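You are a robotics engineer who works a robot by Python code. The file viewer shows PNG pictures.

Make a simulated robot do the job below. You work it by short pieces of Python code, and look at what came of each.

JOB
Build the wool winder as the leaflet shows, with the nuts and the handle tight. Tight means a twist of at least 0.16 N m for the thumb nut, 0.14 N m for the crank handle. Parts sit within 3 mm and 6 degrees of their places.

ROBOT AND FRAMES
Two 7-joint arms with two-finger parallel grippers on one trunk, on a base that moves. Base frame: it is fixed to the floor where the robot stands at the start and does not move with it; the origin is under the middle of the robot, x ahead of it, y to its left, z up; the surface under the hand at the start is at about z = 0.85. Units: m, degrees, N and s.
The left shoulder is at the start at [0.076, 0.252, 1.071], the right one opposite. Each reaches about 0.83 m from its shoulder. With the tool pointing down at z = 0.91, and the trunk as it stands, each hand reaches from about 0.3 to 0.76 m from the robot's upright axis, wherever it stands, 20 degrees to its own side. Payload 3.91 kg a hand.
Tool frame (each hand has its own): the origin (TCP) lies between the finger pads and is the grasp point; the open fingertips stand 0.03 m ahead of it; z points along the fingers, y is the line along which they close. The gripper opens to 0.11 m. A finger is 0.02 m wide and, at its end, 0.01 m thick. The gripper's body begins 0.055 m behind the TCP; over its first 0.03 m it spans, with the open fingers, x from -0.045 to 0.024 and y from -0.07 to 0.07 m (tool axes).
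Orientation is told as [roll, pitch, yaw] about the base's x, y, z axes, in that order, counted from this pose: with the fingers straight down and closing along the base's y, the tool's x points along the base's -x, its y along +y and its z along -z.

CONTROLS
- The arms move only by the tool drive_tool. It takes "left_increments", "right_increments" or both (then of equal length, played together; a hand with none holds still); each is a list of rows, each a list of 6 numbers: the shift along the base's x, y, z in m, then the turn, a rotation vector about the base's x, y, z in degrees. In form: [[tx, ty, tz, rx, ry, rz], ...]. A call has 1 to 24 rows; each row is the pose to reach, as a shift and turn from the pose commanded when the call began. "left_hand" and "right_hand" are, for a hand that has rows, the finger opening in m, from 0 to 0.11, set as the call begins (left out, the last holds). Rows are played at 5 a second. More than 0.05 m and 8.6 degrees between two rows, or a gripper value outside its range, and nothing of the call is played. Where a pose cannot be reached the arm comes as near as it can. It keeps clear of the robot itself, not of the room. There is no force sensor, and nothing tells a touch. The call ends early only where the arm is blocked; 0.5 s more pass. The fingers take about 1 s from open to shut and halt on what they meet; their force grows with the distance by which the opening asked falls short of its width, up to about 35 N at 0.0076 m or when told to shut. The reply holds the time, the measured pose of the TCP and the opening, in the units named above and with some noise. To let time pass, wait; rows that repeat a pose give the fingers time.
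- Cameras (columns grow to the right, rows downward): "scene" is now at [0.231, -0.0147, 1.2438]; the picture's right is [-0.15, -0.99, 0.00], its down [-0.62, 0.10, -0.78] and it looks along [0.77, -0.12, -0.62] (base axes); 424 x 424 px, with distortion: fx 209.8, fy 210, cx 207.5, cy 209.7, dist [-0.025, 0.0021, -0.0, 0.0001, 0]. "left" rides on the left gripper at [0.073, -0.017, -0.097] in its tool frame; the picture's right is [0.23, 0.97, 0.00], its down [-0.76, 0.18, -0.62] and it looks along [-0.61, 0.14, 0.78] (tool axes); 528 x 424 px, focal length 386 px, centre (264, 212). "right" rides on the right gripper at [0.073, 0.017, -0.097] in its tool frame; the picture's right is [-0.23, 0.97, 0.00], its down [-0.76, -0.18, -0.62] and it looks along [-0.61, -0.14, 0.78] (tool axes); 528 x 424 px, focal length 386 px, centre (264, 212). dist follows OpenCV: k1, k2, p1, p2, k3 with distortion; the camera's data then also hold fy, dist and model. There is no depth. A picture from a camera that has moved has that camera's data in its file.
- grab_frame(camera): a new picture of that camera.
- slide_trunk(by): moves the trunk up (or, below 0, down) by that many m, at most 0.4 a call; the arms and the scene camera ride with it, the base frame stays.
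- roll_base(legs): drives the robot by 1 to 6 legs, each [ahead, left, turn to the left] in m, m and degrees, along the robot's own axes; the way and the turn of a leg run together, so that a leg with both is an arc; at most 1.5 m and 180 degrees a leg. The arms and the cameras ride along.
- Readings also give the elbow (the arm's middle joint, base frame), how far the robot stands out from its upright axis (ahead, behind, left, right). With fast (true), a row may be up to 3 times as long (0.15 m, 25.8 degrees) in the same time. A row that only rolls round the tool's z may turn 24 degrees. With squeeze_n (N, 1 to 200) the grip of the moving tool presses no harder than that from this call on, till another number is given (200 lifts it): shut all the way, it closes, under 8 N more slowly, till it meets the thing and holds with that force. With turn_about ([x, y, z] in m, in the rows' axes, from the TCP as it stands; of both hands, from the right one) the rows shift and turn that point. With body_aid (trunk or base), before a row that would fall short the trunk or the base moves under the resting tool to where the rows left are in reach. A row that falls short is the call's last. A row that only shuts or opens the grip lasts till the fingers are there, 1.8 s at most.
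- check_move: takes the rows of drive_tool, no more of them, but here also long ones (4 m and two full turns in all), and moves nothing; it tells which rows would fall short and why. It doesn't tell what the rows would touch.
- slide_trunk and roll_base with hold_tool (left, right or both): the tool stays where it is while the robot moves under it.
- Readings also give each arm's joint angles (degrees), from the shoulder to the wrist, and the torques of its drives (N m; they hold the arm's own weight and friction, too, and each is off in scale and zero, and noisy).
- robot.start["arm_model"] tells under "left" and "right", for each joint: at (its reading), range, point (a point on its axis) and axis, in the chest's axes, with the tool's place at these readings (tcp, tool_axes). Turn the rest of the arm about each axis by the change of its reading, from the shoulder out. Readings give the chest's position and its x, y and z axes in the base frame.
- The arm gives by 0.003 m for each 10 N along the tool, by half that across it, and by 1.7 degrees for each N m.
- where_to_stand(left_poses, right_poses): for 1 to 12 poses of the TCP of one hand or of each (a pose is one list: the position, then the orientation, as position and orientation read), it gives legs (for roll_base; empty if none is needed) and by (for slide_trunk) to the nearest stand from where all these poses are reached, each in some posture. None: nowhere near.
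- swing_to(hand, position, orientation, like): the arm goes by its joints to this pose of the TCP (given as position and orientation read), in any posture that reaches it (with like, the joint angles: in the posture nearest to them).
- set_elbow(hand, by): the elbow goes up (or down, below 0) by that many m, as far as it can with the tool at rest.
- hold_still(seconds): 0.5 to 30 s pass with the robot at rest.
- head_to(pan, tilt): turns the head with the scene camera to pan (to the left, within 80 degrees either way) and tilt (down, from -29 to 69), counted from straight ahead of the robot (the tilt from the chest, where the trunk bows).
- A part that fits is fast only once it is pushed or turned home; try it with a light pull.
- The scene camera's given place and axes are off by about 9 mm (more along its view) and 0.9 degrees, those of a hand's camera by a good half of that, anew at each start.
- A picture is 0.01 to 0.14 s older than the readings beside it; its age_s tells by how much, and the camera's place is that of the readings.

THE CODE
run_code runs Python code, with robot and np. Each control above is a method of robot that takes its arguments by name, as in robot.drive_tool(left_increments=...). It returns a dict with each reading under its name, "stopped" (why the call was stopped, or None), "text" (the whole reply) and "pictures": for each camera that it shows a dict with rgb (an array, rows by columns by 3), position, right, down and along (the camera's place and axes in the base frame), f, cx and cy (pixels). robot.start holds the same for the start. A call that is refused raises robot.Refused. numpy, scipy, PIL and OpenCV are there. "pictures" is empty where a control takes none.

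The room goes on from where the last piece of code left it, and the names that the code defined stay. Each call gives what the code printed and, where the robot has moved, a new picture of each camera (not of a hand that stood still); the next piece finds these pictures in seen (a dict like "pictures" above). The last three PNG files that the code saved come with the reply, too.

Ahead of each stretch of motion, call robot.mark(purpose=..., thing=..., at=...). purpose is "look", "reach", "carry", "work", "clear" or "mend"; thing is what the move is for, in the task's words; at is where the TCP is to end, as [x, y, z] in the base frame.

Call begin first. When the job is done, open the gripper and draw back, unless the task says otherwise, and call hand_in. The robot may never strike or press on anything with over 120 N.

Request:
begin()

```text
The code runs in /workdir/runs/start0.
clock: 0.0
left_position: [0.5528, 0.1227, 1.0956]
left_orientation: [0.0, 0.0, 0.1]
left_width: 0.1099
left_joint angles: [139.3, 22.2, -79.2, 76.7, -77.3, 110.4, -121.6]
left_joint torques: [16.39, -0.36, 7.5, -0.73, 0.24, -0.14, 0.01]
left_elbow: [0.377, 0.35, 1.1765]
right_position: [0.3616, -0.2356, 1.0963]
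right_orientation: [0.0, 0.0, 0.1]
right_width: 0.1098
right_joint angles: [136.7, 52.2, -63.8, 123.0, -59.1, 115.2, -100.0]
right_joint torques: [13.36, -2.69, 8.18, -2.16, 0.08, -0.05, 0.02]
right_elbow: [0.2882, -0.497, 1.1398]
trunk travel left (down, up): [-0.334, 0.18]
robot x, y, heading: [0.0019, 0.0028, -0.3]
stands out: [0.604, 0.31, 0.424, 0.572]
chest position: [0.059, 0.0007, 1.0808]
chest axes: [[0.8508, 0.0, -0.5255], [0.0, 1.0, 0.0], [0.5255, 0.0, 0.8508]]
head pan, tilt: [-8.8, 38.6]
at 0 s; pictures: scene, right, left
```

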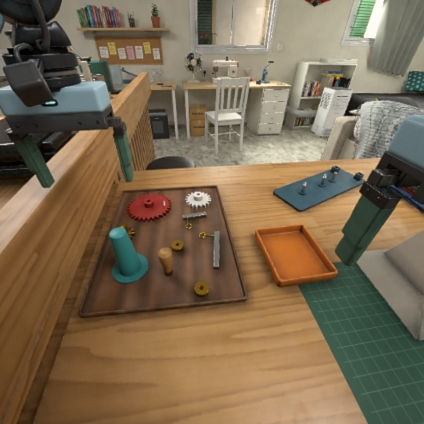

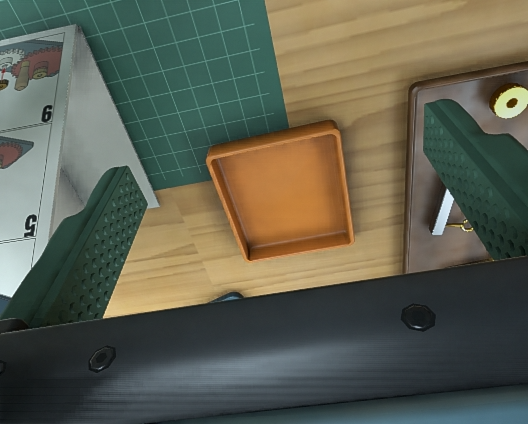

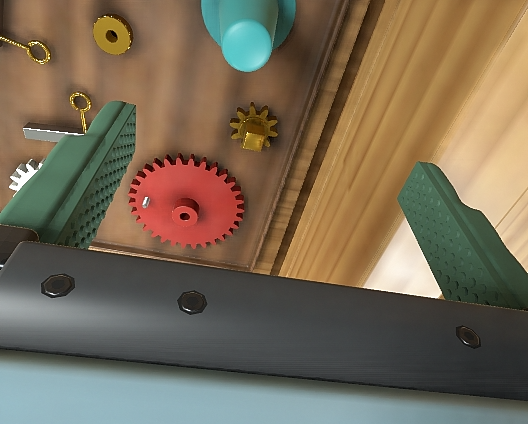

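```python
import cv2, json
from PIL import Image
print(robot.start.keys())
for k,v in robot.start.items():
    if k not in('pictures','text'): print(k, v)
for c,p in robot.start['pictures'].items():
    print(c,{k:v for k,v in p.items() if k!='rgb'})
def save(p,name,scale=2,box=None):
    im=p['rgb'] if isinstance(p,dict) else p
    if box: im=im[box[1]:box[3],box[0]:box[2]]
    im=cv2.resize(im,None,fx=scale,fy=scale,interpolation=cv2.INTER_CUBIC)
    Image.fromarray(im).save(name)
S0=robot.start['pictures']
save(S0['scene'],'s0.png',5,(60,150,280,330))
save(S0['left'],'l0.png',2)
save(S0['right'],'r0.png',2)
```

```text
dict_keys(['stopped', 'text', 'clock', 'left_position', 'left_orientation', 'left_width', 'left_joint angles', 'left_joint torques', 'left_elbow', 'right_position', 'right_orientation', 'right_width', 'right_joint angles', 'right_joint torques', 'right_elbow', 'trunk travel left (down, up)', 'robot x, y, heading', 'stands out', 'chest position', 'chest axes', 'head pan, tilt', 'pictures', 'arm_model'])
stopped None
clock 0.0
left_position [0.5528, 0.1227, 1.0956]
left_orientation [0.0, 0.0, 0.1]
left_width 0.1099
left_joint angles [139.3, 22.2, -79.2, 76.7, -77.3, 110.4, -121.6]
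left_joint torques [16.39, -0.36, 7.5, -0.73, 0.24, -0.14, 0.01]
left_elbow [0.377, 0.35, 1.1765]
right_position [0.3616, -0.2356, 1.0963]
right_orientation [0.0, 0.0, 0.1]
right_width 0.1098
right_joint angles [136.7, 52.2, -63.8, 123.0, -59.1, 115.2, -100.0]
right_joint torques [13.36, -2.69, 8.18, -2.16, 0.08, -0.05, 0.02]
right_elbow [0.2882, -0.497, 1.1398]
trunk travel left (down, up) [-0.334, 0.18]
robot x, y, heading [0.0019, 0.0028, -0.3]
stands out [0.604, 0.31, 0.424, 0.572]
chest position [0.059, 0.0007, 1.0808]
chest axes [[0.8508, 0.0, -0.5255], [0.0, 1.0, 0.0], [0.5255, 0.0, 0.8508]]
head pan, tilt [-8.8, 38.6]
arm_model {'left': {'at': [139.33, 22.23, -79.19, 76.71, -77.32, 110.36, -121.62], 'range': [[-66.0, 170.0], [-23.0, 147.0], [-147.0, 147.0], [2.0, 144.0], [-164.0, 164.0], [-115.0, 115.0], [-172.0, 172.0]], 'point': [[0.02, 0.182, 0.0], [0.02, 0.252, 0.0], [0.0802, 0.2898, 0.0701], [0.2237, 0.3506, 0.2458], [0.2639, 0.2895, 0.318], [0.3131, 0.1228, 0.4339], [0.342, 0.1228, 0.3871]], 'axis': [[0.0, -1.0, 0.0], [-0.7585, 0.0, 0.6516], [-0.6032, -0.3783, -0.7021], [0.7913, -0.1736, -0.5862], [-0.2359, 0.7979, -0.5547], [0.7241, 0.525, 0.4473], [-0.5256, 0.0001, 0.8507]], 'slides': [False, False, False, False, False, False, False], 'tcp': [0.413, 0.1228, 0.2723], 'tool_axes': [[-0.8507, -0.0009, -0.5256], [-0.0007, 1.0, -0.0005], [0.5256, -0.0001, -0.8507]]}, 'right': {'at': [136.69, 52.21, -63.8, 122.99, -59.12, 115.16, -99.98], 'range': [[-66.0, 170.0], [-23.0, 147.0], [-147.0, 147.0], [2.0, 144.0], [-164.0, 164.0], [-115.0, 115.0], [-172.0, 172.0]], 'point': [[0.02, -0.182, 0.0], [0.02, -0.252, 0.0], [0.062, -0.3309, 0.0445], [0.1648, -0.4985, 0.1729], [0.1692, -0.4218, 0.2412], [0.1504, -0.2356, 0.3339], [0.1793, -0.2356, 0.2872]], 'axis': [[0.0, -1.0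, 0.0], [0.7277, 0.0, -0.6859], [0.4203, -0.7903, 0.4459], [-0.8922, -0.2705, 0.3616], [-0.0903, 0.8915, 0.444], [-0.8376, 0.1732, -0.5181], [0.526, -0.0001, -0.8505]], 'slides': [False, False, False, False, False, False, False], 'tcp': [0.2503, -0.2356, 0.1724], 'tool_axes': [[-0.8505, -0.0002, -0.526], [-0.0001, 1.0, -0.0002], [0.526, -0.0001, -0.8505]]}}
scene {'position': array([ 0.231 , -0.0147,  1.2438]), 'right': array([-0.1532, -0.9882,  0.    ]), 'down': array([-0.6159,  0.0954, -0.7821]), 'along': array([ 0.7728, -0.1198, -0.6232]), 'f': 209.8, 'cx': 207.5, 'cy': 209.7, 'fy': 210.0, 'dist': array([-0.025 ,  0.0021, -0.    ,  0.0001,  0.    ]), 'model': 'radial', 'age_s': 0.039}
right {'position': array([ 0.2892, -0.2197,  1.1941]), 'right': array([ 0.2245,  0.9745, -0.    ]), 'down': array([ 0.7618, -0.1754,  0.6236]), 'along': array([ 0.6077, -0.14  , -0.7817]), 'f': 385.5, 'cx': 264.0, 'cy': 212.0, 'age_s': 0.013}
left {'position': array([0.4801, 0.1044, 1.1925]), 'right': array([-0.2281,  0.9736, -0.001 ]), 'down': array([0.7613, 0.179 , 0.6232]), 'along': array([ 0.6069,  0.1414, -0.7821]), 'f': 385.5, 'cx': 264.0, 'cy': 212.0, 'age_s': 0.041}
at 0 s; pictures: s0.png, l0.png, r0.png
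```

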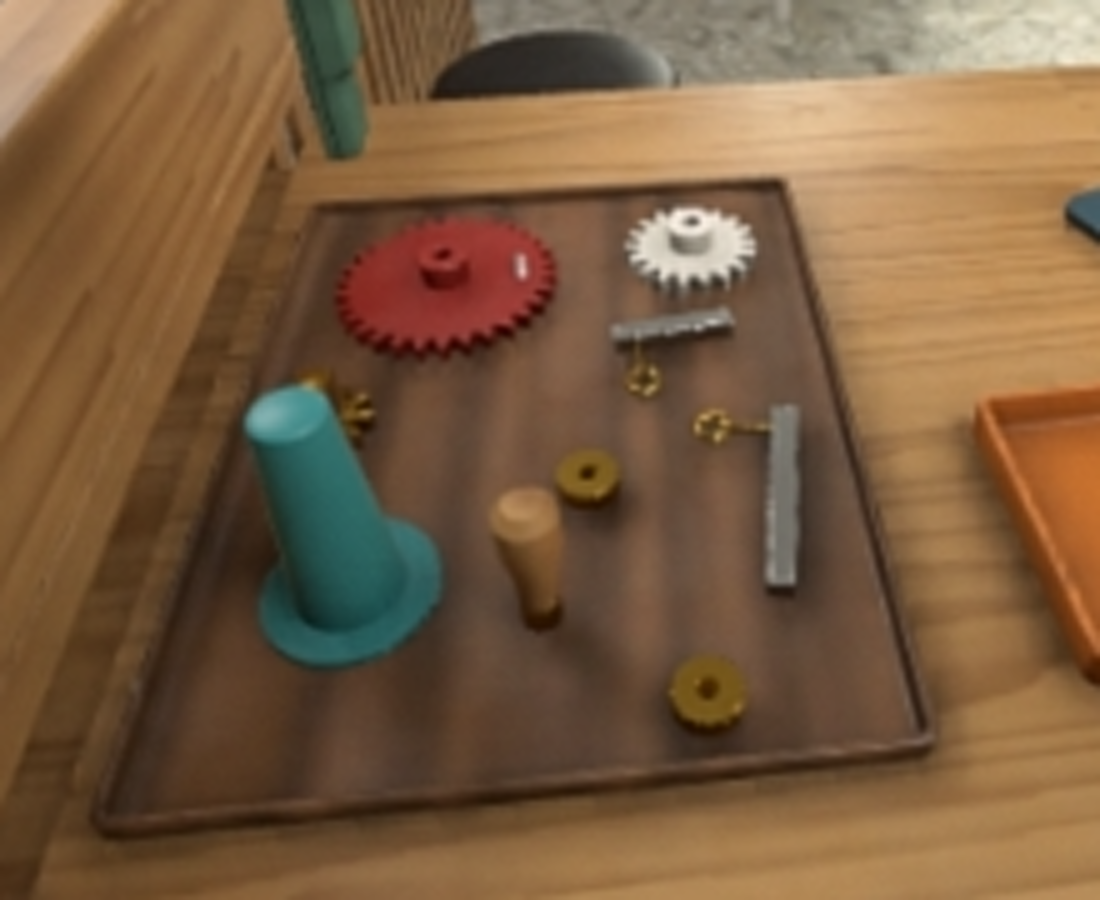

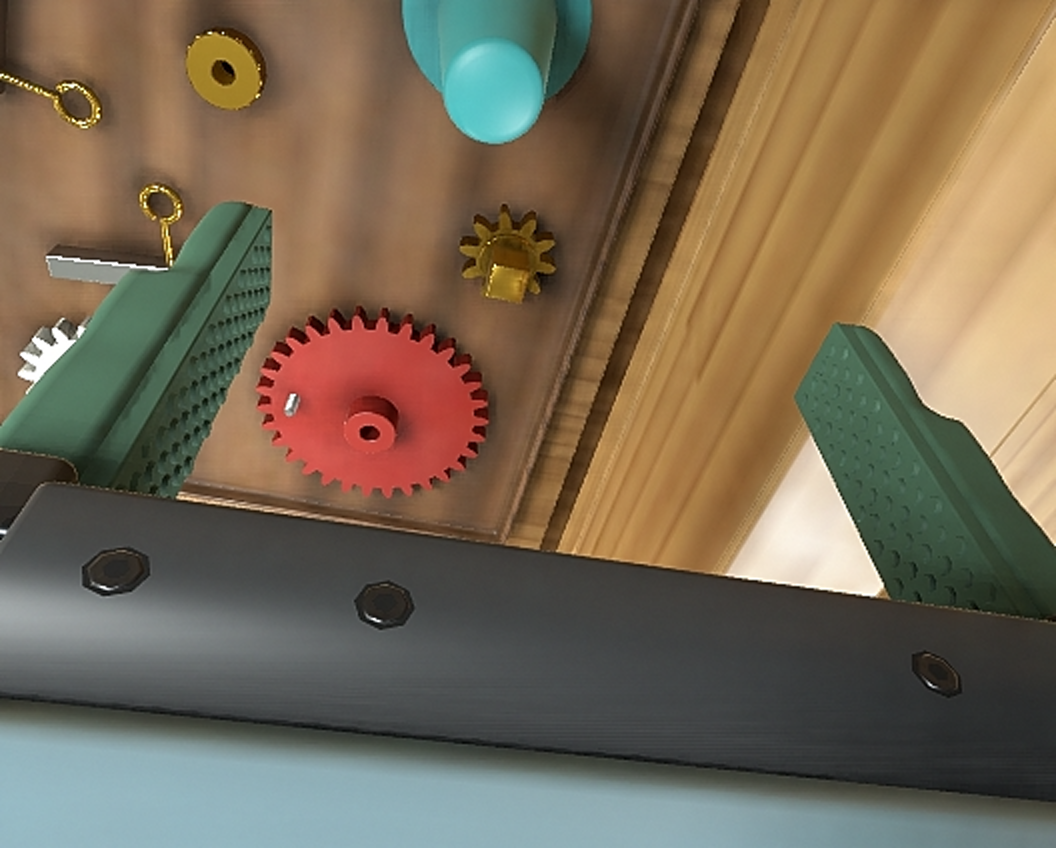

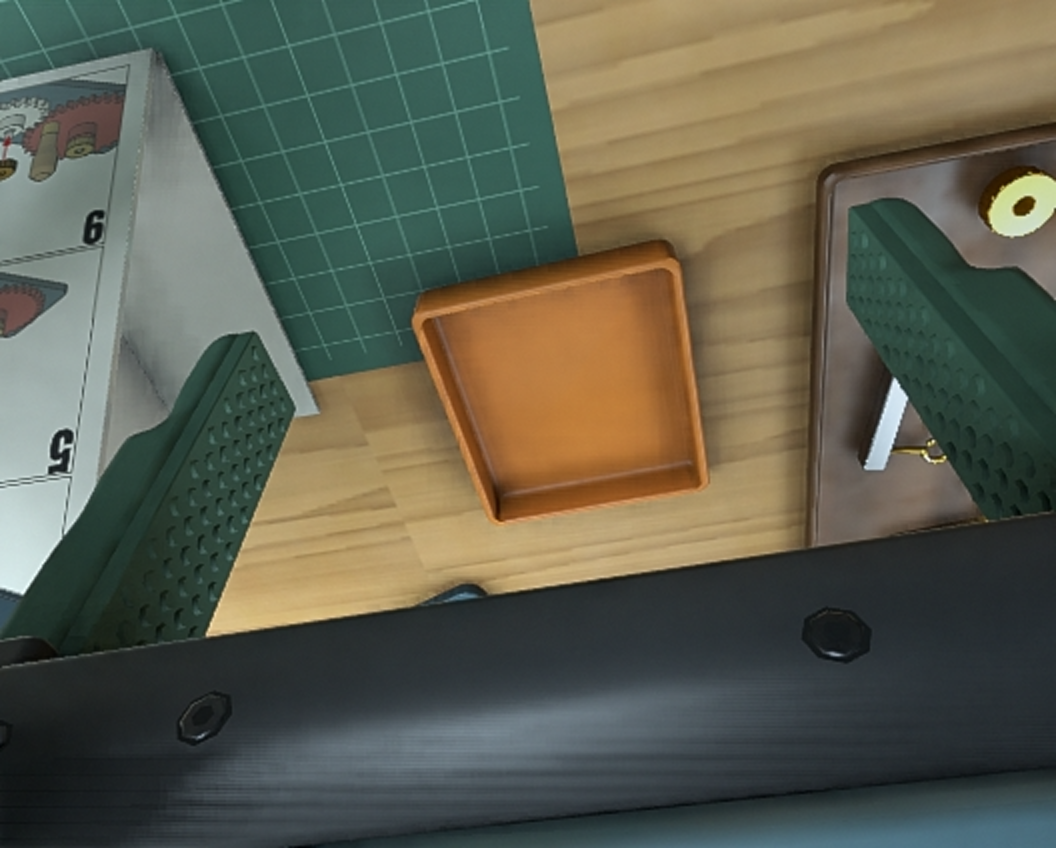

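```python
robot.mark(purpose="look", thing="leaflet", at=[0.3616,-0.2356,1.0963])
r=robot.head_to(pan=-58, tilt=42)
print(r['text'])
S1=r['pictures']
print(S1.keys())
p=robot.grab_frame(camera='scene')
print(p.keys())
save(p['pictures']['scene'],'s1.png',3)
```

```text
clock: 1.6
left_position: [0.5528, 0.1227, 1.0956]
left_orientation: [0.0, 0.0, 0.1]
left_width: 0.1099
left_joint angles: [139.3, 22.2, -79.2, 76.7, -77.3, 110.4, -121.6]
left_joint torques: [16.29, -0.26, 7.36, -0.97, 0.24, -0.19, 0.01]
left_elbow: [0.377, 0.35, 1.1765]
right_position: [0.3616, -0.2356, 1.0963]
right_orientation: [0.0, 0.0, 0.1]
right_width: 0.1098
right_joint angles: [136.7, 52.2, -63.8, 123.0, -59.1, 115.2, -100.0]
right_joint torques: [13.34, -3.05, 8.06, -2.0, 0.09, 0.01, 0.08]
right_elbow: [0.2882, -0.497, 1.1398]
trunk travel left (down, up): [-0.334, 0.18]
robot x, y, heading: [0.0019, 0.0028, -0.3]
stands out: [0.604, 0.31, 0.424, 0.572]
chest position: [0.059, 0.0007, 1.0808]
chest axes: [[0.8508, 0.0, -0.5255], [0.0, 1.0, 0.0], [0.5255, 0.0, 0.8508]]
head pan, tilt: [-58.1, 42.0]
dict_keys([])
dict_keys(['stopped', 'text', 'taken', 'pictures'])
at 2 s; pictures: scene, s1.png
```

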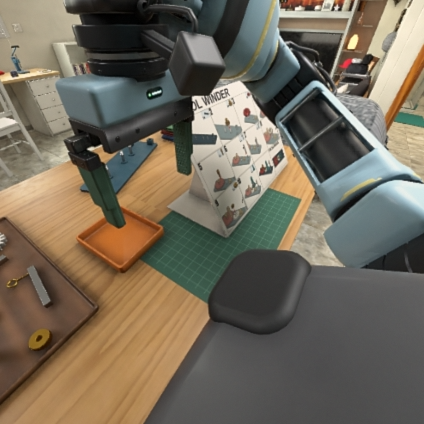

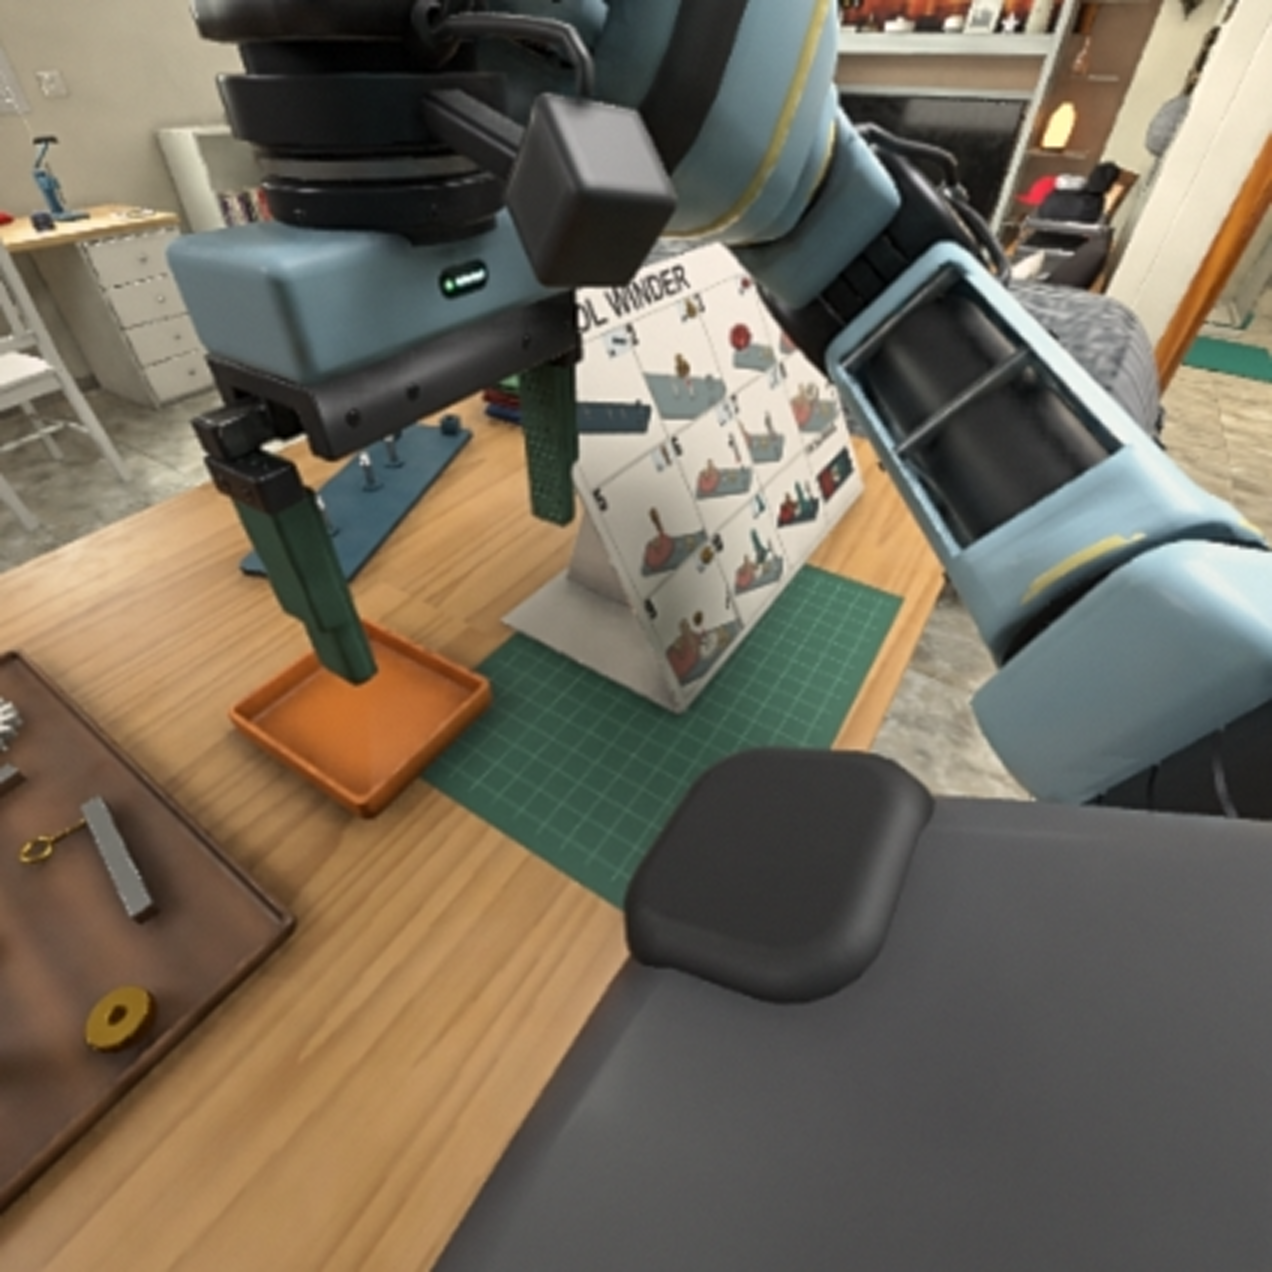

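```python
from scipy.spatial.transform import Rotation as Rot
np.set_printoptions(precision=4,suppress=True)
def ray(p,u,v):
    fy=p.get('fy',p['f'])
    if 'dist' in p:
        K=np.array([[p['f'],0,p['cx']],[0,fy,p['cy']],[0,0,1]])
        x,y=cv2.undistortPoints(np.array([[[u,v]]],float),K,np.array(p['dist'],float))[0,0]
    else:
        x,y=(u-p['cx'])/p['f'],(v-p['cy'])/fy
    d=x*np.array(p['right'])+y*np.array(p['down'])+np.array(p['along'])
    return np.array(p['position'],float),d/np.linalg.norm(d)
def onz(p,u,v,z):
    o,d=ray(p,u,v); return o+d*(z-o[2])/d[2]
def proj(p,X):
    X=np.atleast_2d(X)-np.array(p['position'])
    c=np.stack([X@p['right'],X@p['down'],X@p['along']],1)
    x,y=c[:,0]/c[:,2],c[:,1]/c[:,2]
    if 'dist' in p:
        k=p['dist'];r2=x*x+y*y;s=1+k[0]*r2+k[1]*r2*r2
        x,y=x*s+2*k[2]*x*y+k[3]*(r2+2*x*x),y*s+k[2]*(r2+2*y*y)+2*k[3]*x*y
    return np.squeeze(np.stack([p['cx']+p['f']*x,p['cy']+p.get('fy',p['f'])*y],1))
def tri(obs):
    A=np.zeros((3,3));b=np.zeros(3)
    rs=[ray(*o) for o in obs]
    for o,d in rs:
        M=np.eye(3)-np.outer(d,d);A+=M;b+=M@o
    X=np.linalg.solve(A,b)
    return X,[round(float(np.linalg.norm(np.cross(X-o,d))),4) for o,d in rs]
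s1=p['pictures']['scene']; s0=S0['scene']
print({k:v for k,v in s1.items() if k!='rgb'})
for n,(u,v) in dict(BL=(680/3,712/3),BR=(862/3,490/3),back=(503/3,622/3)).items(): print(n,onz(s1,u,v,0.85))
print(onz(S0['right'],158,207,0.85),onz(S0['right'],77,25,0.85))
for n,(u,v) in dict(plate1=(273,191),plate2=(300,209),plate3=(363,182),plate4=(337,167),pinA=(303,194),pinB=(323,186),pinC=(332,181),sock=(358,178),trayNL=(80,315),trayNR=(246,299),trayFR=(217,187),trayFL=(123,192),dishNL=(279,286),dishNR=(337,275),red=(149,207),white=(198,200),nut1=(177,246),nut2=(201,289),handle=(168,273),cone=(130,268)).items(): print(n,onz(s0,u,v,0.855))
save(s0,'a.png',8,(260,150,400,230))
save(s1,'b.png',7,(170,70,300,245))
```

```text
{'position': array([ 0.1854, -0.0791,  1.2382]), 'right': array([-0.8486, -0.529 ,  0.    ]), 'down': array([-0.3538,  0.5675, -0.7435]), 'along': array([ 0.3933, -0.6309, -0.6688]), 'f': 209.8, 'cx': 207.5, 'cy': 209.7, 'fy': 210.0, 'dist': array([-0.025 ,  0.0021, -0.    ,  0.0001,  0.    ]), 'model': 'radial', 'age_s': 0.016}
BL [ 0.3217 -0.3852  0.85  ]
BR [ 0.2989 -0.818   0.85  ]
back [ 0.5137 -0.3946  0.85  ]
[ 0.5228 -0.3964  0.85  ] [ 0.3302 -0.3872  0.85  ]
plate1 [ 0.7789 -0.3222  0.855 ]
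plate2 [ 0.6739 -0.3642  0.855 ]
plate3 [ 0.7858 -0.6708  0.855 ]
plate4 [ 0.9067 -0.6499  0.855 ]
pinA [ 0.7469 -0.4136  0.855 ]
pinB [ 0.7825 -0.5087  0.855 ]
pinC [ 0.8089 -0.5614  0.855 ]
sock [ 0.8144 -0.6729  0.855 ]
trayNL [0.4418 0.1904 0.855 ]
trayNR [ 0.4264 -0.1208  0.855 ]
trayFR [ 0.8319 -0.1409  0.855 ]
trayFL [0.8501 0.1751 0.855 ]
dishNL [ 0.4428 -0.1959  0.855 ]
dishNR [ 0.4472 -0.3309  0.855 ]
red [0.7532 0.0836 0.855 ]
white [ 0.7662 -0.0673  0.855 ]
nut1 [0.5839 0.0061 0.855 ]
nut2 [ 0.4611 -0.0371  0.855 ]
handle [0.5094 0.0286 0.855 ]
cone [0.5349 0.1118 0.855 ]
at 2 s; pictures: a.png, b.png
```

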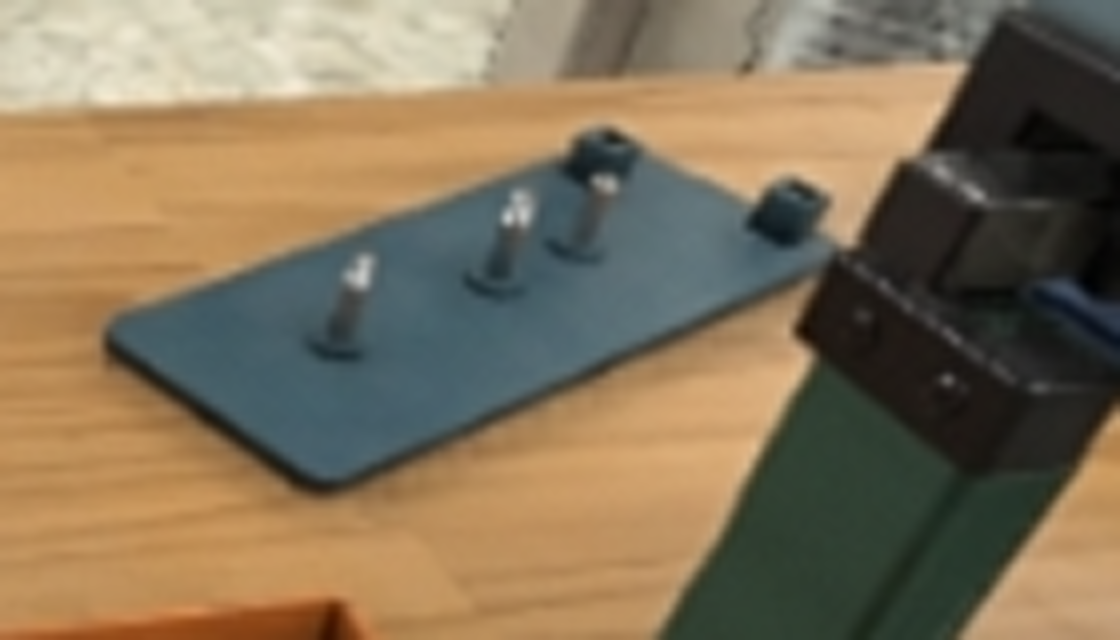

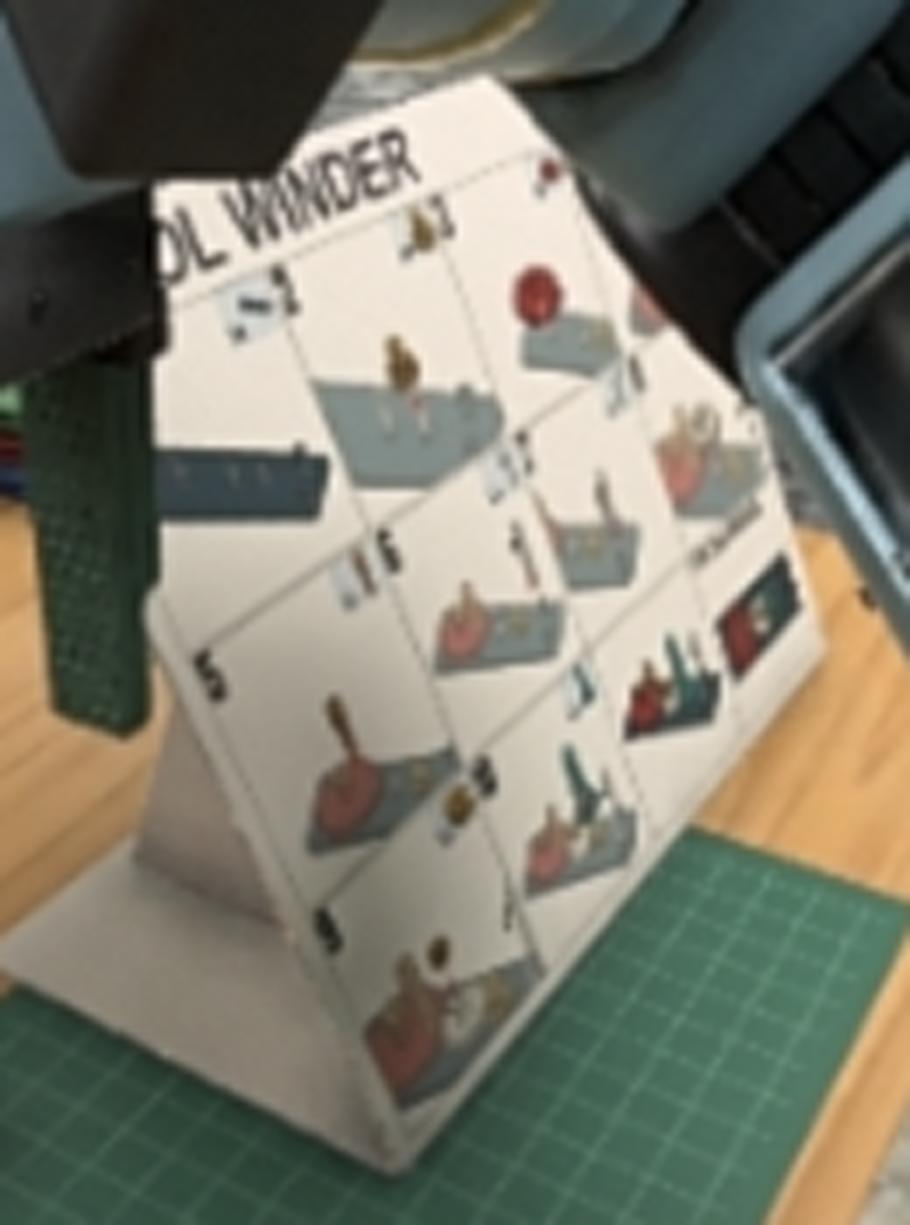

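```python
BL=onz(s1,226.9,237.9,0.85);BR=onz(s1,287.9,162.9,0.85)
e=(BR-BL)/np.linalg.norm(BR-BL)
def onplane(p,u,v,P,n):
    o,d=ray(p,u,v); return o+d*((P-o)@n)/(d@n)
TR=onplane(s1,239.6,80.7,BR,e); Lm=onplane(s1,191.1,155.7,BL,e)
print(BL,BR,TR,Lm,np.linalg.norm(BR-BL),np.linalg.norm(TR-BR))
print('near edge',onz(s1,875/3,748/3,.85),onz(s1,945/3,580/3,.85))
print('far edge',onz(s0,140,171,.85),onz(s0,370,159,.85),onz(s1,0,192,.85),onz(s1,70,160,.85))
print('left edge',onz(s0,35,424,.85),onz(s0,120,182,.85))
print('mat',onz(s1,140,258,.85),onz(s1,301,199,.85),onz(s0,298,286,.85),onz(s0,368,424,.85))
```

```text
[ 0.3204 -0.3839  0.85  ] [ 0.2981 -0.8223  0.85  ] [ 0.5269 -0.834   1.0911] [ 0.4174 -0.3888  1.0372] 0.43896589607774134 0.33259759106537035
near edge [ 0.1778 -0.4322  0.85  ] [ 0.1748 -0.6821  0.85  ]
far edge [1.0013 0.1348 0.85  ] [ 0.9644 -0.8554  0.85  ] [ 1.0096 -0.1715  0.85  ] [ 1.009  -0.4081  0.85  ]
left edge [0.2986 0.2094 0.85  ] [0.9273 0.1988 0.85  ]
mat [ 0.4559 -0.231   0.85  ] [ 0.2047 -0.6311  0.85  ] [ 0.4391 -0.2374  0.85  ] [ 0.2305 -0.2327  0.85  ]
at 2 s; pictures: none, as the robot has not moved
```

```python
R0=np.diag([-1.,1,-1])
def RM(rpy): return Rot.from_euler('xyz',rpy,degrees=True).as_matrix()@R0
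def RPY(R): return Rot.from_matrix(R@R0).as_euler('xyz',degrees=True)
ST={'last':r}
def pose(h,r=None):
    r=r or ST['last']
    return np.array(r[h+'_position'],float),RM(r[h+'_orientation'])
CMD={h:pose(h) for h in('left','right')}
CAM={}
for h in('left','right'):
    P,R=pose(h,robot.start);c=S0[h]
    CAM[h]=dict(t=R.T@(c['position']-P),right=R.T@c['right'],down=R.T@c['down'],along=R.T@c['along'])
print(CAM)
def camat(h,P,R):
    c=CAM[h];return dict(position=np.array(P)+R@c['t'],right=R@c['right'],down=R@c['down'],along=R@c['along'],f=385.5,cx=264.,cy=212.)
def path(h,wps,step=0.04,ang=7.5,start=None):
    P,R=start or CMD[h];out=[]
    for w in wps:
        P2=np.array(w[0],float);R2=R if (len(w)<2 or w[1] is None) else (np.array(w[1]) if np.ndim(w[1])==2 else RM(w[1]))
        st=w[2] if len(w)>2 else step
        rv=Rot.from_matrix(R2@R.T).as_rotvec()
        n=max(1,int(np.ceil(max(np.linalg.norm(P2-P)/st,np.degrees(np.linalg.norm(rv))/ang)-1e-6)))
        for i in range(1,n+1):
            out.append((P+(P2-P)*i/n,Rot.from_rotvec(rv*i/n).as_matrix()@R))
        P,R=P2,R2
    return out
def rows(h,ps):
    P,R=CMD[h]
    return [[float(x) for x in np.r_[p-P,Rot.from_matrix(q@R.T).as_rotvec(degrees=True)]] for p,q in ps]
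def show(r,hs=('left','right')):
    print('t',r['clock'],'stopped',r['stopped'])
    for h in hs: print(h,r[h+'_position'],r[h+'_orientation'],'w',r[h+'_width'],'q',r[h+'_joint angles'],'tq',r[h+'_joint torques'],'el',r[h+'_elbow'])
def check(h,wps):
    ps=[(np.array(w[0],float),np.array(w[1]) if np.ndim(w[1])==2 else RM(w[1])) for w in wps]
    return robot.check_move(**{h+'_increments':rows(h,ps)})['text']
TL=TR+(BL-BR)
for P,o in [((0.27,-0.45,1.13),(0,-20,0)),((0.26,-0.62,1.13),(0,-20,-5)),((0.24,-0.45,1.12),(0,-25,0))]:
    c=camat('right',P,RM(o));print(P,o,proj(c,[BL,BR,TR,TL,(BL+BR)/2,(TL+TR)/2]).round())
    print(check('right',[(P,o)]))
```

```text
{'left': {'t': array([ 0.0727, -0.0182, -0.0969]), 'right': array([0.2264, 0.974 , 0.001 ]), 'down': array([-0.7616,  0.1777, -0.6232]), 'along': array([-0.6071,  0.1403,  0.7821])}, 'right': {'t': array([ 0.0724,  0.016 , -0.0978]), 'right': array([-0.2262,  0.9741,  0.    ]), 'down': array([-0.7615, -0.1767, -0.6236]), 'along': array([-0.6075, -0.1411,  0.7817])}}
(0.27, -0.45, 1.13) (0, -20, 0) [[ 333.  -76.]
 [-156.   34.]
 [ -36.  362.]
 [ 379.  311.]
 [  72.  -18.]
 [ 160.  338.]]
right hand would fall short: row 1 (row 1: joint 1, 6 at its end (1 is at the shoulder); short by 0.083 m and 7.0 degrees; another posture of the arm reaches the last pose; with body_aid the robot looks for a place from which the rows are in reach)
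(0.26, -0.62, 1.13) (0, -20, -5) [[ 581. -164.]
 [  38.   14.]
 [ 144.  345.]
 [ 608.  276.]
 [ 276.  -64.]
 [ 353.  314.]]
right hand would fall short: row 1 (row 1: joint 1, 6 at its end (1 is at the shoulder); short by 0.25 m and 12.0 degrees; another posture of the arm reaches the last pose; with body_aid the robot looks for a place from which the rows are in reach)
(0.24, -0.45, 1.12) (0, -25, 0) [[ 334.  -65.]
 [-152.   44.]
 [ -12.  353.]
 [ 374.  302.]
 [  75.   -7.]
 [ 171.  329.]]
right hand would fall short: row 1 (row 1: joint 1, 6 at its end (1 is at the shoulder); short by 0.085 m and 8.0 degrees; another posture of the arm reaches the last pose; with body_aid the robot looks for a place from which the rows are in reach)
at 2 s; pictures: scene
```

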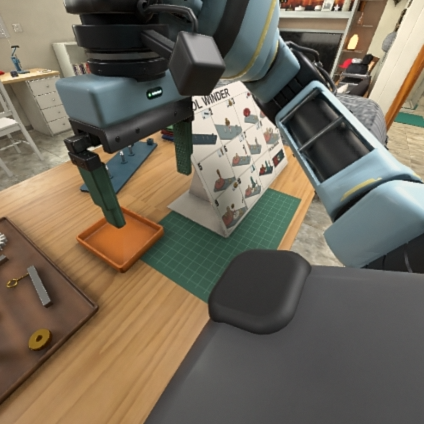

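```python
from scipy.optimize import least_squares
AM=robot.start['arm_model']
def chest(r=None):
    r=r or ST['last']; return np.array(r['chest position']),np.array(r['chest axes']).T
def fk(h,q,ch=None,pts=False):
    m=AM[h];Rr=np.eye(3);t=np.zeros(3);out=[]
    for i in range(7):
        p=np.array(m['point'][i]);a=np.array(m['axis'][i]);a=a/np.linalg.norm(a)
        out.append(Rr@p+t)
        Ri=Rot.from_rotvec(a*np.radians(q[i]-m['at'][i])).as_matrix()
        t=t+Rr@(p-Ri@p);Rr=Rr@Ri
    cp,cR=ch or chest()
    P=cp+cR@(Rr@np.array(m['tcp'])+t);R=cR@Rr@np.array(m['tool_axes']).T
    if pts: return P,R,np.array([cp+cR@o for o in out])
    return P,R
for h in('left','right'):
    P,R,pts=fk(h,AM[h]['at'],pts=True);print(h,P,RPY(R),'\n',pts)
def ik(h,P,R,q0,ch=None,w=0.002,margin=2):
    lo=np.array(AM[h]['range'])[:,0]+margin;hi=np.array(AM[h]['range'])[:,1]-margin
    q0=np.clip(q0,lo+1e-3,hi-1e-3)
    def f(q):
        p,r_=fk(h,q,ch)
        return np.r_[(p-P)*10,Rot.from_matrix(r_@R.T).as_rotvec()*2,w*np.radians(q-q0)]
    s=least_squares(f,q0,bounds=(lo,hi),x_scale=50,max_nfev=60)
    return s.x,np.linalg.norm(s.fun[:3])/10,np.degrees(np.linalg.norm(s.fun[3:6])/2)
for P,o in [((0.36,-0.2356,1.13),(0,-20,0)),((0.30,-0.2356,1.13),(0,-25,0)),((0.27,-0.2356,1.12),(0,-25,0)),((0.32,-0.3,1.12),(0,-30,-20)),((0.33,-0.1,0.88),(0,0,0)),((0.36,0.0,0.88),(0,0,30)),((0.36,-0.1,1.0),(0,0,30)),((0.76,-0.07,0.87),(0,0,0)),((0.745,-0.41,0.885),(0,0,0)),((0.78,-0.51,0.885),(0,0,0))]:
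    print(P,o,check('right',[(P,o)]))
for P,o in [((0.33,0.1,0.88),(0,0,0)),((0.36,0.0,0.88),(0,0,-30)),((0.75,0.08,0.87),(0,0,0)),((0.76,-0.07,0.87),(0,0,0))]:
    print('L',P,o,check('left',[(P,o)]))
for kw in [dict(left_poses=[[0.78,-0.51,0.885,0,0,0]]),dict(right_poses=[[0.78,-0.51,0.885,0,0,0]]),dict(left_poses=[[0.745,-0.41,0.885,0,0,0]]),dict(right_poses=[[0.27,-0.5,1.13,0,-20,0]])]:
    print(kw,robot.where_to_stand(**kw))
```

```text
left [0.5535 0.1235 1.0954] [-0.0045 -0.0079  0.0504] 
 [[0.076  0.1827 1.0703]
 [0.076  0.2527 1.0703]
 [0.1641 0.2905 1.0983]
 [0.3785 0.3513 1.1724]
 [0.4506 0.2902 1.2127]
 [0.5534 0.1235 1.2854]
 [0.5534 0.1235 1.2304]]
right [ 0.3626 -0.2349  1.0959] [-0.0062 -0.0334  0.0112] 
 [[ 0.076  -0.1813  1.0703]
 [ 0.076  -0.2513  1.0703]
 [ 0.1351 -0.3302  1.0861]
 [ 0.2901 -0.4978  1.1413]
 [ 0.3297 -0.4211  1.1971]
 [ 0.3624 -0.2349  1.2858]
 [ 0.3625 -0.2349  1.2309]]
(0.36, -0.2356, 1.13) (0, -20, 0) every row is in reach
(0.3, -0.2356, 1.13) (0, -25, 0) every row is in reach
(0.27, -0.2356, 1.12) (0, -25, 0) right hand would fall short: row 1 (row 1: joint 4 at its end (1 is at the shoulder); short by 0.007 m and 2.0 degrees; the last pose is in reach with the trunk moved by -0.05 m; with body_aid the robot looks for a place from which the rows are in reach)
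(0.32, -0.3, 1.12) (0, -30, -20) every row is in reach
(0.33, -0.1, 0.88) (0, 0, 0) every row is in reach
(0.36, 0.0, 0.88) (0, 0, 30) every row is in reach
(0.36, -0.1, 1.0) (0, 0, 30) every row is in reach
(0.76, -0.07, 0.87) (0, 0, 0) right hand would fall short: row 1 (row 1: the arm is stretched; short by 0.074 m and 0.0 degrees; no clear posture reaches the last pose from here; it does with the base 0.2 m ahead and 0.0 to the left; with body_aid the robot looks for a place from which the rows are in reach)
(0.745, -0.41, 0.885) (0, 0, 0) right hand would fall short: row 1 (row 1: joint 7 at its end (1 is at the shoulder); short by 0.071 m and 0.0 degrees; no clear posture reaches the last pose from here; it does with the base 0.1 m ahead and 0.0 to the left; it does with the tool turned by [0.0, -30.0, 0.0] degrees about the base axes; with body_aid the robot looks for a place from which the rows are in reach)
(0.78, -0.51, 0.885) (0, 0, 0) right hand would fall short: row 1 (row 1: joint 7 at its end (1 is at the shoulder); short by 0.159 m and 0.0 degrees; no clear posture reaches the last pose from here; it does with the base 0.2 m ahead and 0.0 to the left; with body_aid the robot looks for a place from which the rows are in reach)
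L (0.33, 0.1, 0.88) (0, 0, 0) every row is in reach
L (0.36, 0.0, 0.88) (0, 0, -30) every row is in reach
L (0.75, 0.08, 0.87) (0, 0, 0) left hand would fall short: row 1 (row 1: the arm is stretched; short by 0.085 m and 0.0 degrees; no clear posture reaches the last pose from here; it does with the base 0.1 m ahead and 0.0 to the left and the trunk moved by -0.15; with body_aid the robot looks for a place from which the rows are in reach)
L (0.76, -0.07, 0.87) (0, 0, 0) left hand would fall short: row 1 (row 1: the arm is stretched; short by 0.168 m and 0.0 degrees; no clear posture reaches the last pose from here; it does with the base 0.2 m ahead and 0.0 to the left; with body_aid the robot looks for a place from which the rows are in reach)
{'left_poses': [[0.78, -0.51, 0.885, 0, 0, 0]]} {'stopped': None, 'text': 'legs: [[0.0, -0.225, 0.0], [0.0, 0.0, -90.0]]\nby: 0.0', 'legs': [[0.0, -0.225, 0.0], [0.0, 0.0, -90.0]], 'by': 0.0, 'pictures': {}}
{'right_poses': [[0.78, -0.51, 0.885, 0, 0, 0]]} {'stopped': None, 'text': 'legs: [[0.075, -0.075, 0.0], [0.0, 0.0, 15.0]]\nby: 0.0', 'legs': [[0.075, -0.075, 0.0], [0.0, 0.0, 15.0]], 'by': 0.0, 'pictures': {}}
{'left_poses': [[0.745, -0.41, 0.885, 0, 0, 0]]} {'stopped': None, 'text': 'legs: [[0.0, -0.225, 0.0], [0.0, 0.0, -90.0]]\nby: 0.0', 'legs': [[0.0, -0.225, 0.0], [0.0, 0.0, -90.0]], 'by': 0.0, 'pictures': {}}
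{'right_poses': [[0.27, -0.5, 1.13, 0, -20, 0]]} {'stopped': None, 'text': 'legs: []\nby: 0.0', 'legs': [], 'by': 0.0, 'pictures': {}}
at 2 s; pictures: scene
```

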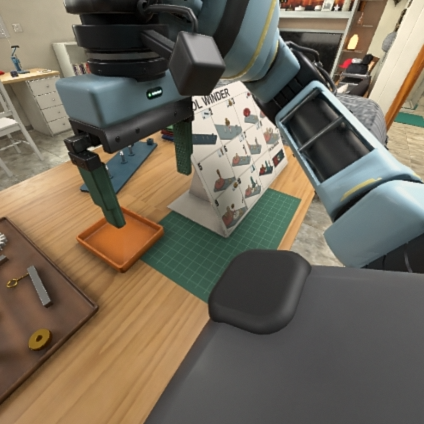

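```python
TR2=BR+ (Lm-BL)/np.linalg.norm(Lm-BL)*0.33; TL2=TR2+BL-BR
print(TR2)
for dy in(-0.22,-0.3,-0.4):
  for P,o in [((0.30,-0.2356,1.13),(0,-25,0)),((0.30,-0.2356,1.15),(0,-20,5)),((0.30,-0.2356,1.10),(0,-25,5))]:
    c=camat('right',np.array(P)+[0,dy,0],RM(o));print(dy,P,o,proj(c,[BL,BR,TR2,TL2,(BL+BR)/2,(TL2+TR2)/2]).round().tolist())
for P,o in [((0.30,-0.2356,1.13),(0,-25,0)),((0.30,-0.2356,1.10),(0,-25,5)),((0.29,-0.2356,1.11),(0,-25,0))]:
    print(check('right',[(P,o)]))
    q,e1,e2=ik('right',np.array(P),RM(o),ST['last']['right_joint angles']);print(q.round(),e1,e2,fk('right',q,pts=True)[2][3:6])
```

```text
[ 0.4498 -0.83    1.1429]
-0.22 (0.3, -0.2356, 1.13) (0, -25, 0) [[336.0, -171.0], [-230.0, -29.0], [-160.0, 389.0], [412.0, 317.0], [31.0, -95.0], [104.0, 356.0]]
-0.22 (0.3, -0.2356, 1.15) (0, -20, 5) [[331.0, -125.0], [-225.0, -54.0], [-222.0, 375.0], [387.0, 315.0], [48.0, -89.0], [77.0, 345.0]]
-0.22 (0.3, -0.2356, 1.1) (0, -25, 5) [[342.0, -137.0], [-314.0, -50.0], [-250.0, 438.0], [399.0, 368.0], [8.0, -93.0], [70.0, 404.0]]
-0.3 (0.3, -0.2356, 1.13) (0, -25, 0) [[462.0, -211.0], [-145.0, -58.0], [-73.0, 377.0], [540.0, 300.0], [134.0, -128.0], [209.0, 341.0]]
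-0.3 (0.3, -0.2356, 1.15) (0, -20, 5) [[438.0, -145.0], [-132.0, -72.0], [-120.0, 363.0], [505.0, 301.0], [148.0, -108.0], [187.0, 333.0]]
-0.3 (0.3, -0.2356, 1.1) (0, -25, 5) [[468.0, -162.0], [-205.0, -72.0], [-141.0, 426.0], [525.0, 354.0], [126.0, -116.0], [187.0, 391.0]]
-0.4 (0.3, -0.2356, 1.13) (0, -25, 0) [[636.0, -266.0], [-29.0, -97.0], [45.0, 361.0], [717.0, 276.0], [275.0, -174.0], [353.0, 322.0]]
-0.4 (0.3, -0.2356, 1.15) (0, -20, 5) [[578.0, -172.0], [-10.0, -96.0], [14.0, 348.0], [661.0, 284.0], [279.0, -133.0], [331.0, 316.0]]
-0.4 (0.3, -0.2356, 1.1) (0, -25, 5) [[634.0, -195.0], [-62.0, -101.0], [2.0, 410.0], [691.0, 335.0], [280.0, -147.0], [340.0, 373.0]]
every row is in reach
[148.  57. -55. 141. -60. 111. -90.] 6.993103774593129e-08 1.8493602448276735e-05 [[ 0.25   -0.516   1.1766]
 [ 0.2522 -0.43    1.233 ]
 [ 0.2197 -0.2356  1.3021]]
right hand would fall short: row 1 (row 1: joint 4 at its end (1 is at the shoulder); short by 0.005 m and 2.0 degrees; the last pose is in reach with the trunk moved by -0.05 m; with body_aid the robot looks for a place from which the rows are in reach)
[137.  56. -47. 142. -62. 113. -94.] 0.01084880658974963 2.5299513656407 [[ 0.268  -0.5146  1.1441]
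 [ 0.2705 -0.4311  1.2039]
 [ 0.2341 -0.2417  1.2842]]
right hand would fall short: row 1 (row 1: joint 4 at its end (1 is at the shoulder); short by 0.004 m and 1.0 degrees; the last pose is in reach with the trunk moved by -0.05 m; with body_aid the robot looks for a place from which the rows are in reach)
[143.  56. -51. 142. -59. 113. -87.] 0.009349074156249564 2.1112135944089143 [[ 0.2618 -0.5124  1.1648]
 [ 0.2612 -0.4268  1.2217]
 [ 0.2212 -0.2345  1.2928]]
at 2 s; pictures: scene
```

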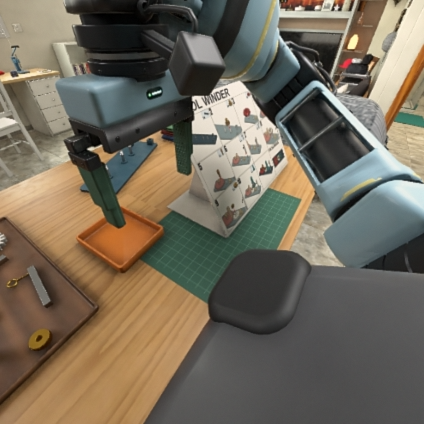

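```python
def LP(a,b,top=TR2): # a: 0..1 across, b: 0..1 up
    return BL+(BR-BL)*a+(top-BR)*b
for dx,dy in((0,-0.24),(-0.08,-0.24)):
  for P,o in [((0.30,-0.2356,1.18),(0,-12,5)),((0.30,-0.2356,1.18),(0,-18,5)),((0.30,-0.2356,1.15),(0,-18,5)),((0.29,-0.2356,1.17),(0,-20,8))]:
    c=camat('right',np.array(P)+[dx,dy,0],RM(o));print(dx,dy,P,o,proj(c,[LP(0,0.05),LP(.5,0.05),LP(0,.87),LP(.5,.87)]).round().tolist(), check('right',[(P,o)])[:110] if dx==0 else '')
```

```text
0 -0.24 (0.3, -0.2356, 1.18) (0, -12, 5) [[355.0, -60.0], [110.0, -32.0], [404.0, 246.0], [109.0, 271.0]] every row is in reach
0 -0.24 (0.3, -0.2356, 1.18) (0, -18, 5) [[353.0, -108.0], [89.0, -75.0], [398.0, 221.0], [106.0, 251.0]] every row is in reach
0 -0.24 (0.3, -0.2356, 1.15) (0, -18, 5) [[361.0, -93.0], [82.0, -59.0], [410.0, 257.0], [100.0, 288.0]] every row is in reach
0 -0.24 (0.29, -0.2356, 1.17) (0, -20, 8) [[351.0, -97.0], [79.0, -80.0], [386.0, 235.0], [95.0, 259.0]] every row is in reach
-0.08 -0.24 (0.3, -0.2356, 1.18) (0, -12, 5) [[352.0, 30.0], [143.0, 52.0], [391.0, 296.0], [148.0, 316.0]] 
-0.08 -0.24 (0.3, -0.2356, 1.18) (0, -18, 5) [[348.0, -8.0], [129.0, 18.0], [384.0, 267.0], [147.0, 290.0]] 
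-0.08 -0.24 (0.3, -0.2356, 1.15) (0, -18, 5) [[354.0, 8.0], [125.0, 35.0], [393.0, 299.0], [143.0, 322.0]] 
-0.08 -0.24 (0.29, -0.2356, 1.17) (0, -20, 8) [[342.0, 0.0], [119.0, 15.0], [369.0, 275.0], [134.0, 295.0]]
at 2 s; pictures: scene
```

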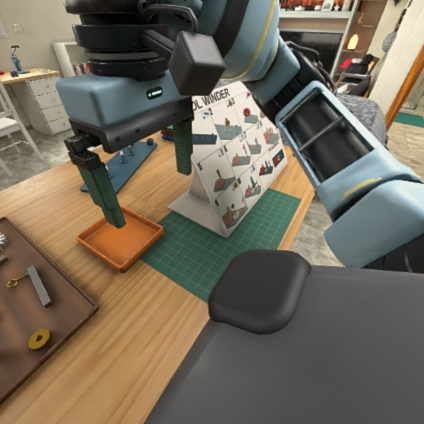

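```python
def sync(r=None,hs=('left','right')):
    if r: ST['last']=r
    for h in hs: CMD[h]=pose(h)
def play(ps,hand=None,**kw):
    # ps: dict hand-> list of poses
    hand=hand or {}
    n=max(len(v) for v in ps.values())
    ps={h:v+[v[-1]]*(n-len(v)) for h,v in ps.items()}
    for i in range(0,n,24):
        a={h+'_increments':rows(h,v[i:i+24]) for h,v in ps.items()}
        if i==0: a.update({h+'_hand':w for h,w in hand.items()})
        r=robot.drive_tool(**a,**kw);ST['last']=r
        if r['stopped']:
            print('STOPPED',r['stopped']);sync(r,ps.keys());return r
        for h,v in ps.items(): CMD[h]=v[i:i+24][-1]
    return r
def go(h,wps,w=None,step=0.04,ang=7.5,**kw):
    return play({h:path(h,wps,step,ang)},{h:w} if w is not None else None,**kw)
def pic(c): return robot.grab_frame(camera=c)['pictures'][c]
robot.mark(purpose="look", thing="leaflet", at=[0.22,-0.476,1.18])
r=go('right',[((0.30,-0.2356,1.18),(0,-17,5))]);show(r)
r=robot.roll_base(legs=[[-0.08,-0.24,0]]);sync(r);print(r['text'])
LF1=pic('right');SC2=pic('scene');LL2=pic('left')
save(LF1['rgb'][::-1,::-1],'a.png',3,(0,90,528,424))
```

```text
t 2.7 stopped None
left [0.5533, 0.1227, 1.0954] [0.0, 0.0, 0.1] w 0.1099 q [139.4, 22.2, -79.2, 76.7, -77.3, 110.4, -121.6] tq [16.52, -0.76, 7.44, -0.43, 0.21, -0.17, 0.06] el [0.377, 0.35, 1.1765]
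right [0.3004, -0.2378, 1.1827] [0.0, -17.0, 5.0] w 0.1098 q [157.3, 54.5, -61.3, 127.4, -51.4, 114.1, -99.9] tq [8.82, -5.67, 5.16, -3.61, -0.19, -0.08, 0.05] el [0.2412, -0.5059, 1.2039]
clock: 5.8
left_position: [0.4715, -0.123, 1.0966]
left_orientation: [0.0, 0.0, 0.0]
left_width: 0.1099
left_joint angles: [139.4, 22.2, -79.2, 76.7, -77.3, 110.4, -121.6]
left_joint torques: [16.21, -0.72, 7.16, -0.52, 0.24, -0.23, -0.05]
left_elbow: [0.2992, 0.1056, 1.1727]
right_position: [0.2191, -0.4836, 1.1818]
right_orientation: [0.0, -16.9, 4.7]
right_width: 0.1098
right_joint angles: [157.2, 54.5, -61.4, 127.4, -51.4, 114.0, -99.9]
right_joint torques: [9.27, -4.9, 5.26, -3.06, -0.13, 0.0, 0.02]
right_elbow: [0.1611, -0.7538, 1.2064]
trunk travel left (down, up): [-0.334, 0.18]
robot x, y, heading: [-0.0804, -0.2451, -0.1]
stands out: [0.604, 0.31, 0.424, 0.581]
chest position: [-0.0212, -0.2462, 1.0811]
chest axes: [[0.8507, -0.0012, -0.5257], [0.0016, 1.0, 0.0004], [0.5257, -0.0012, 0.8507]]
head pan, tilt: [-58.1, 42.0]
at 6 s; pictures: scene, right, left, a.png
```

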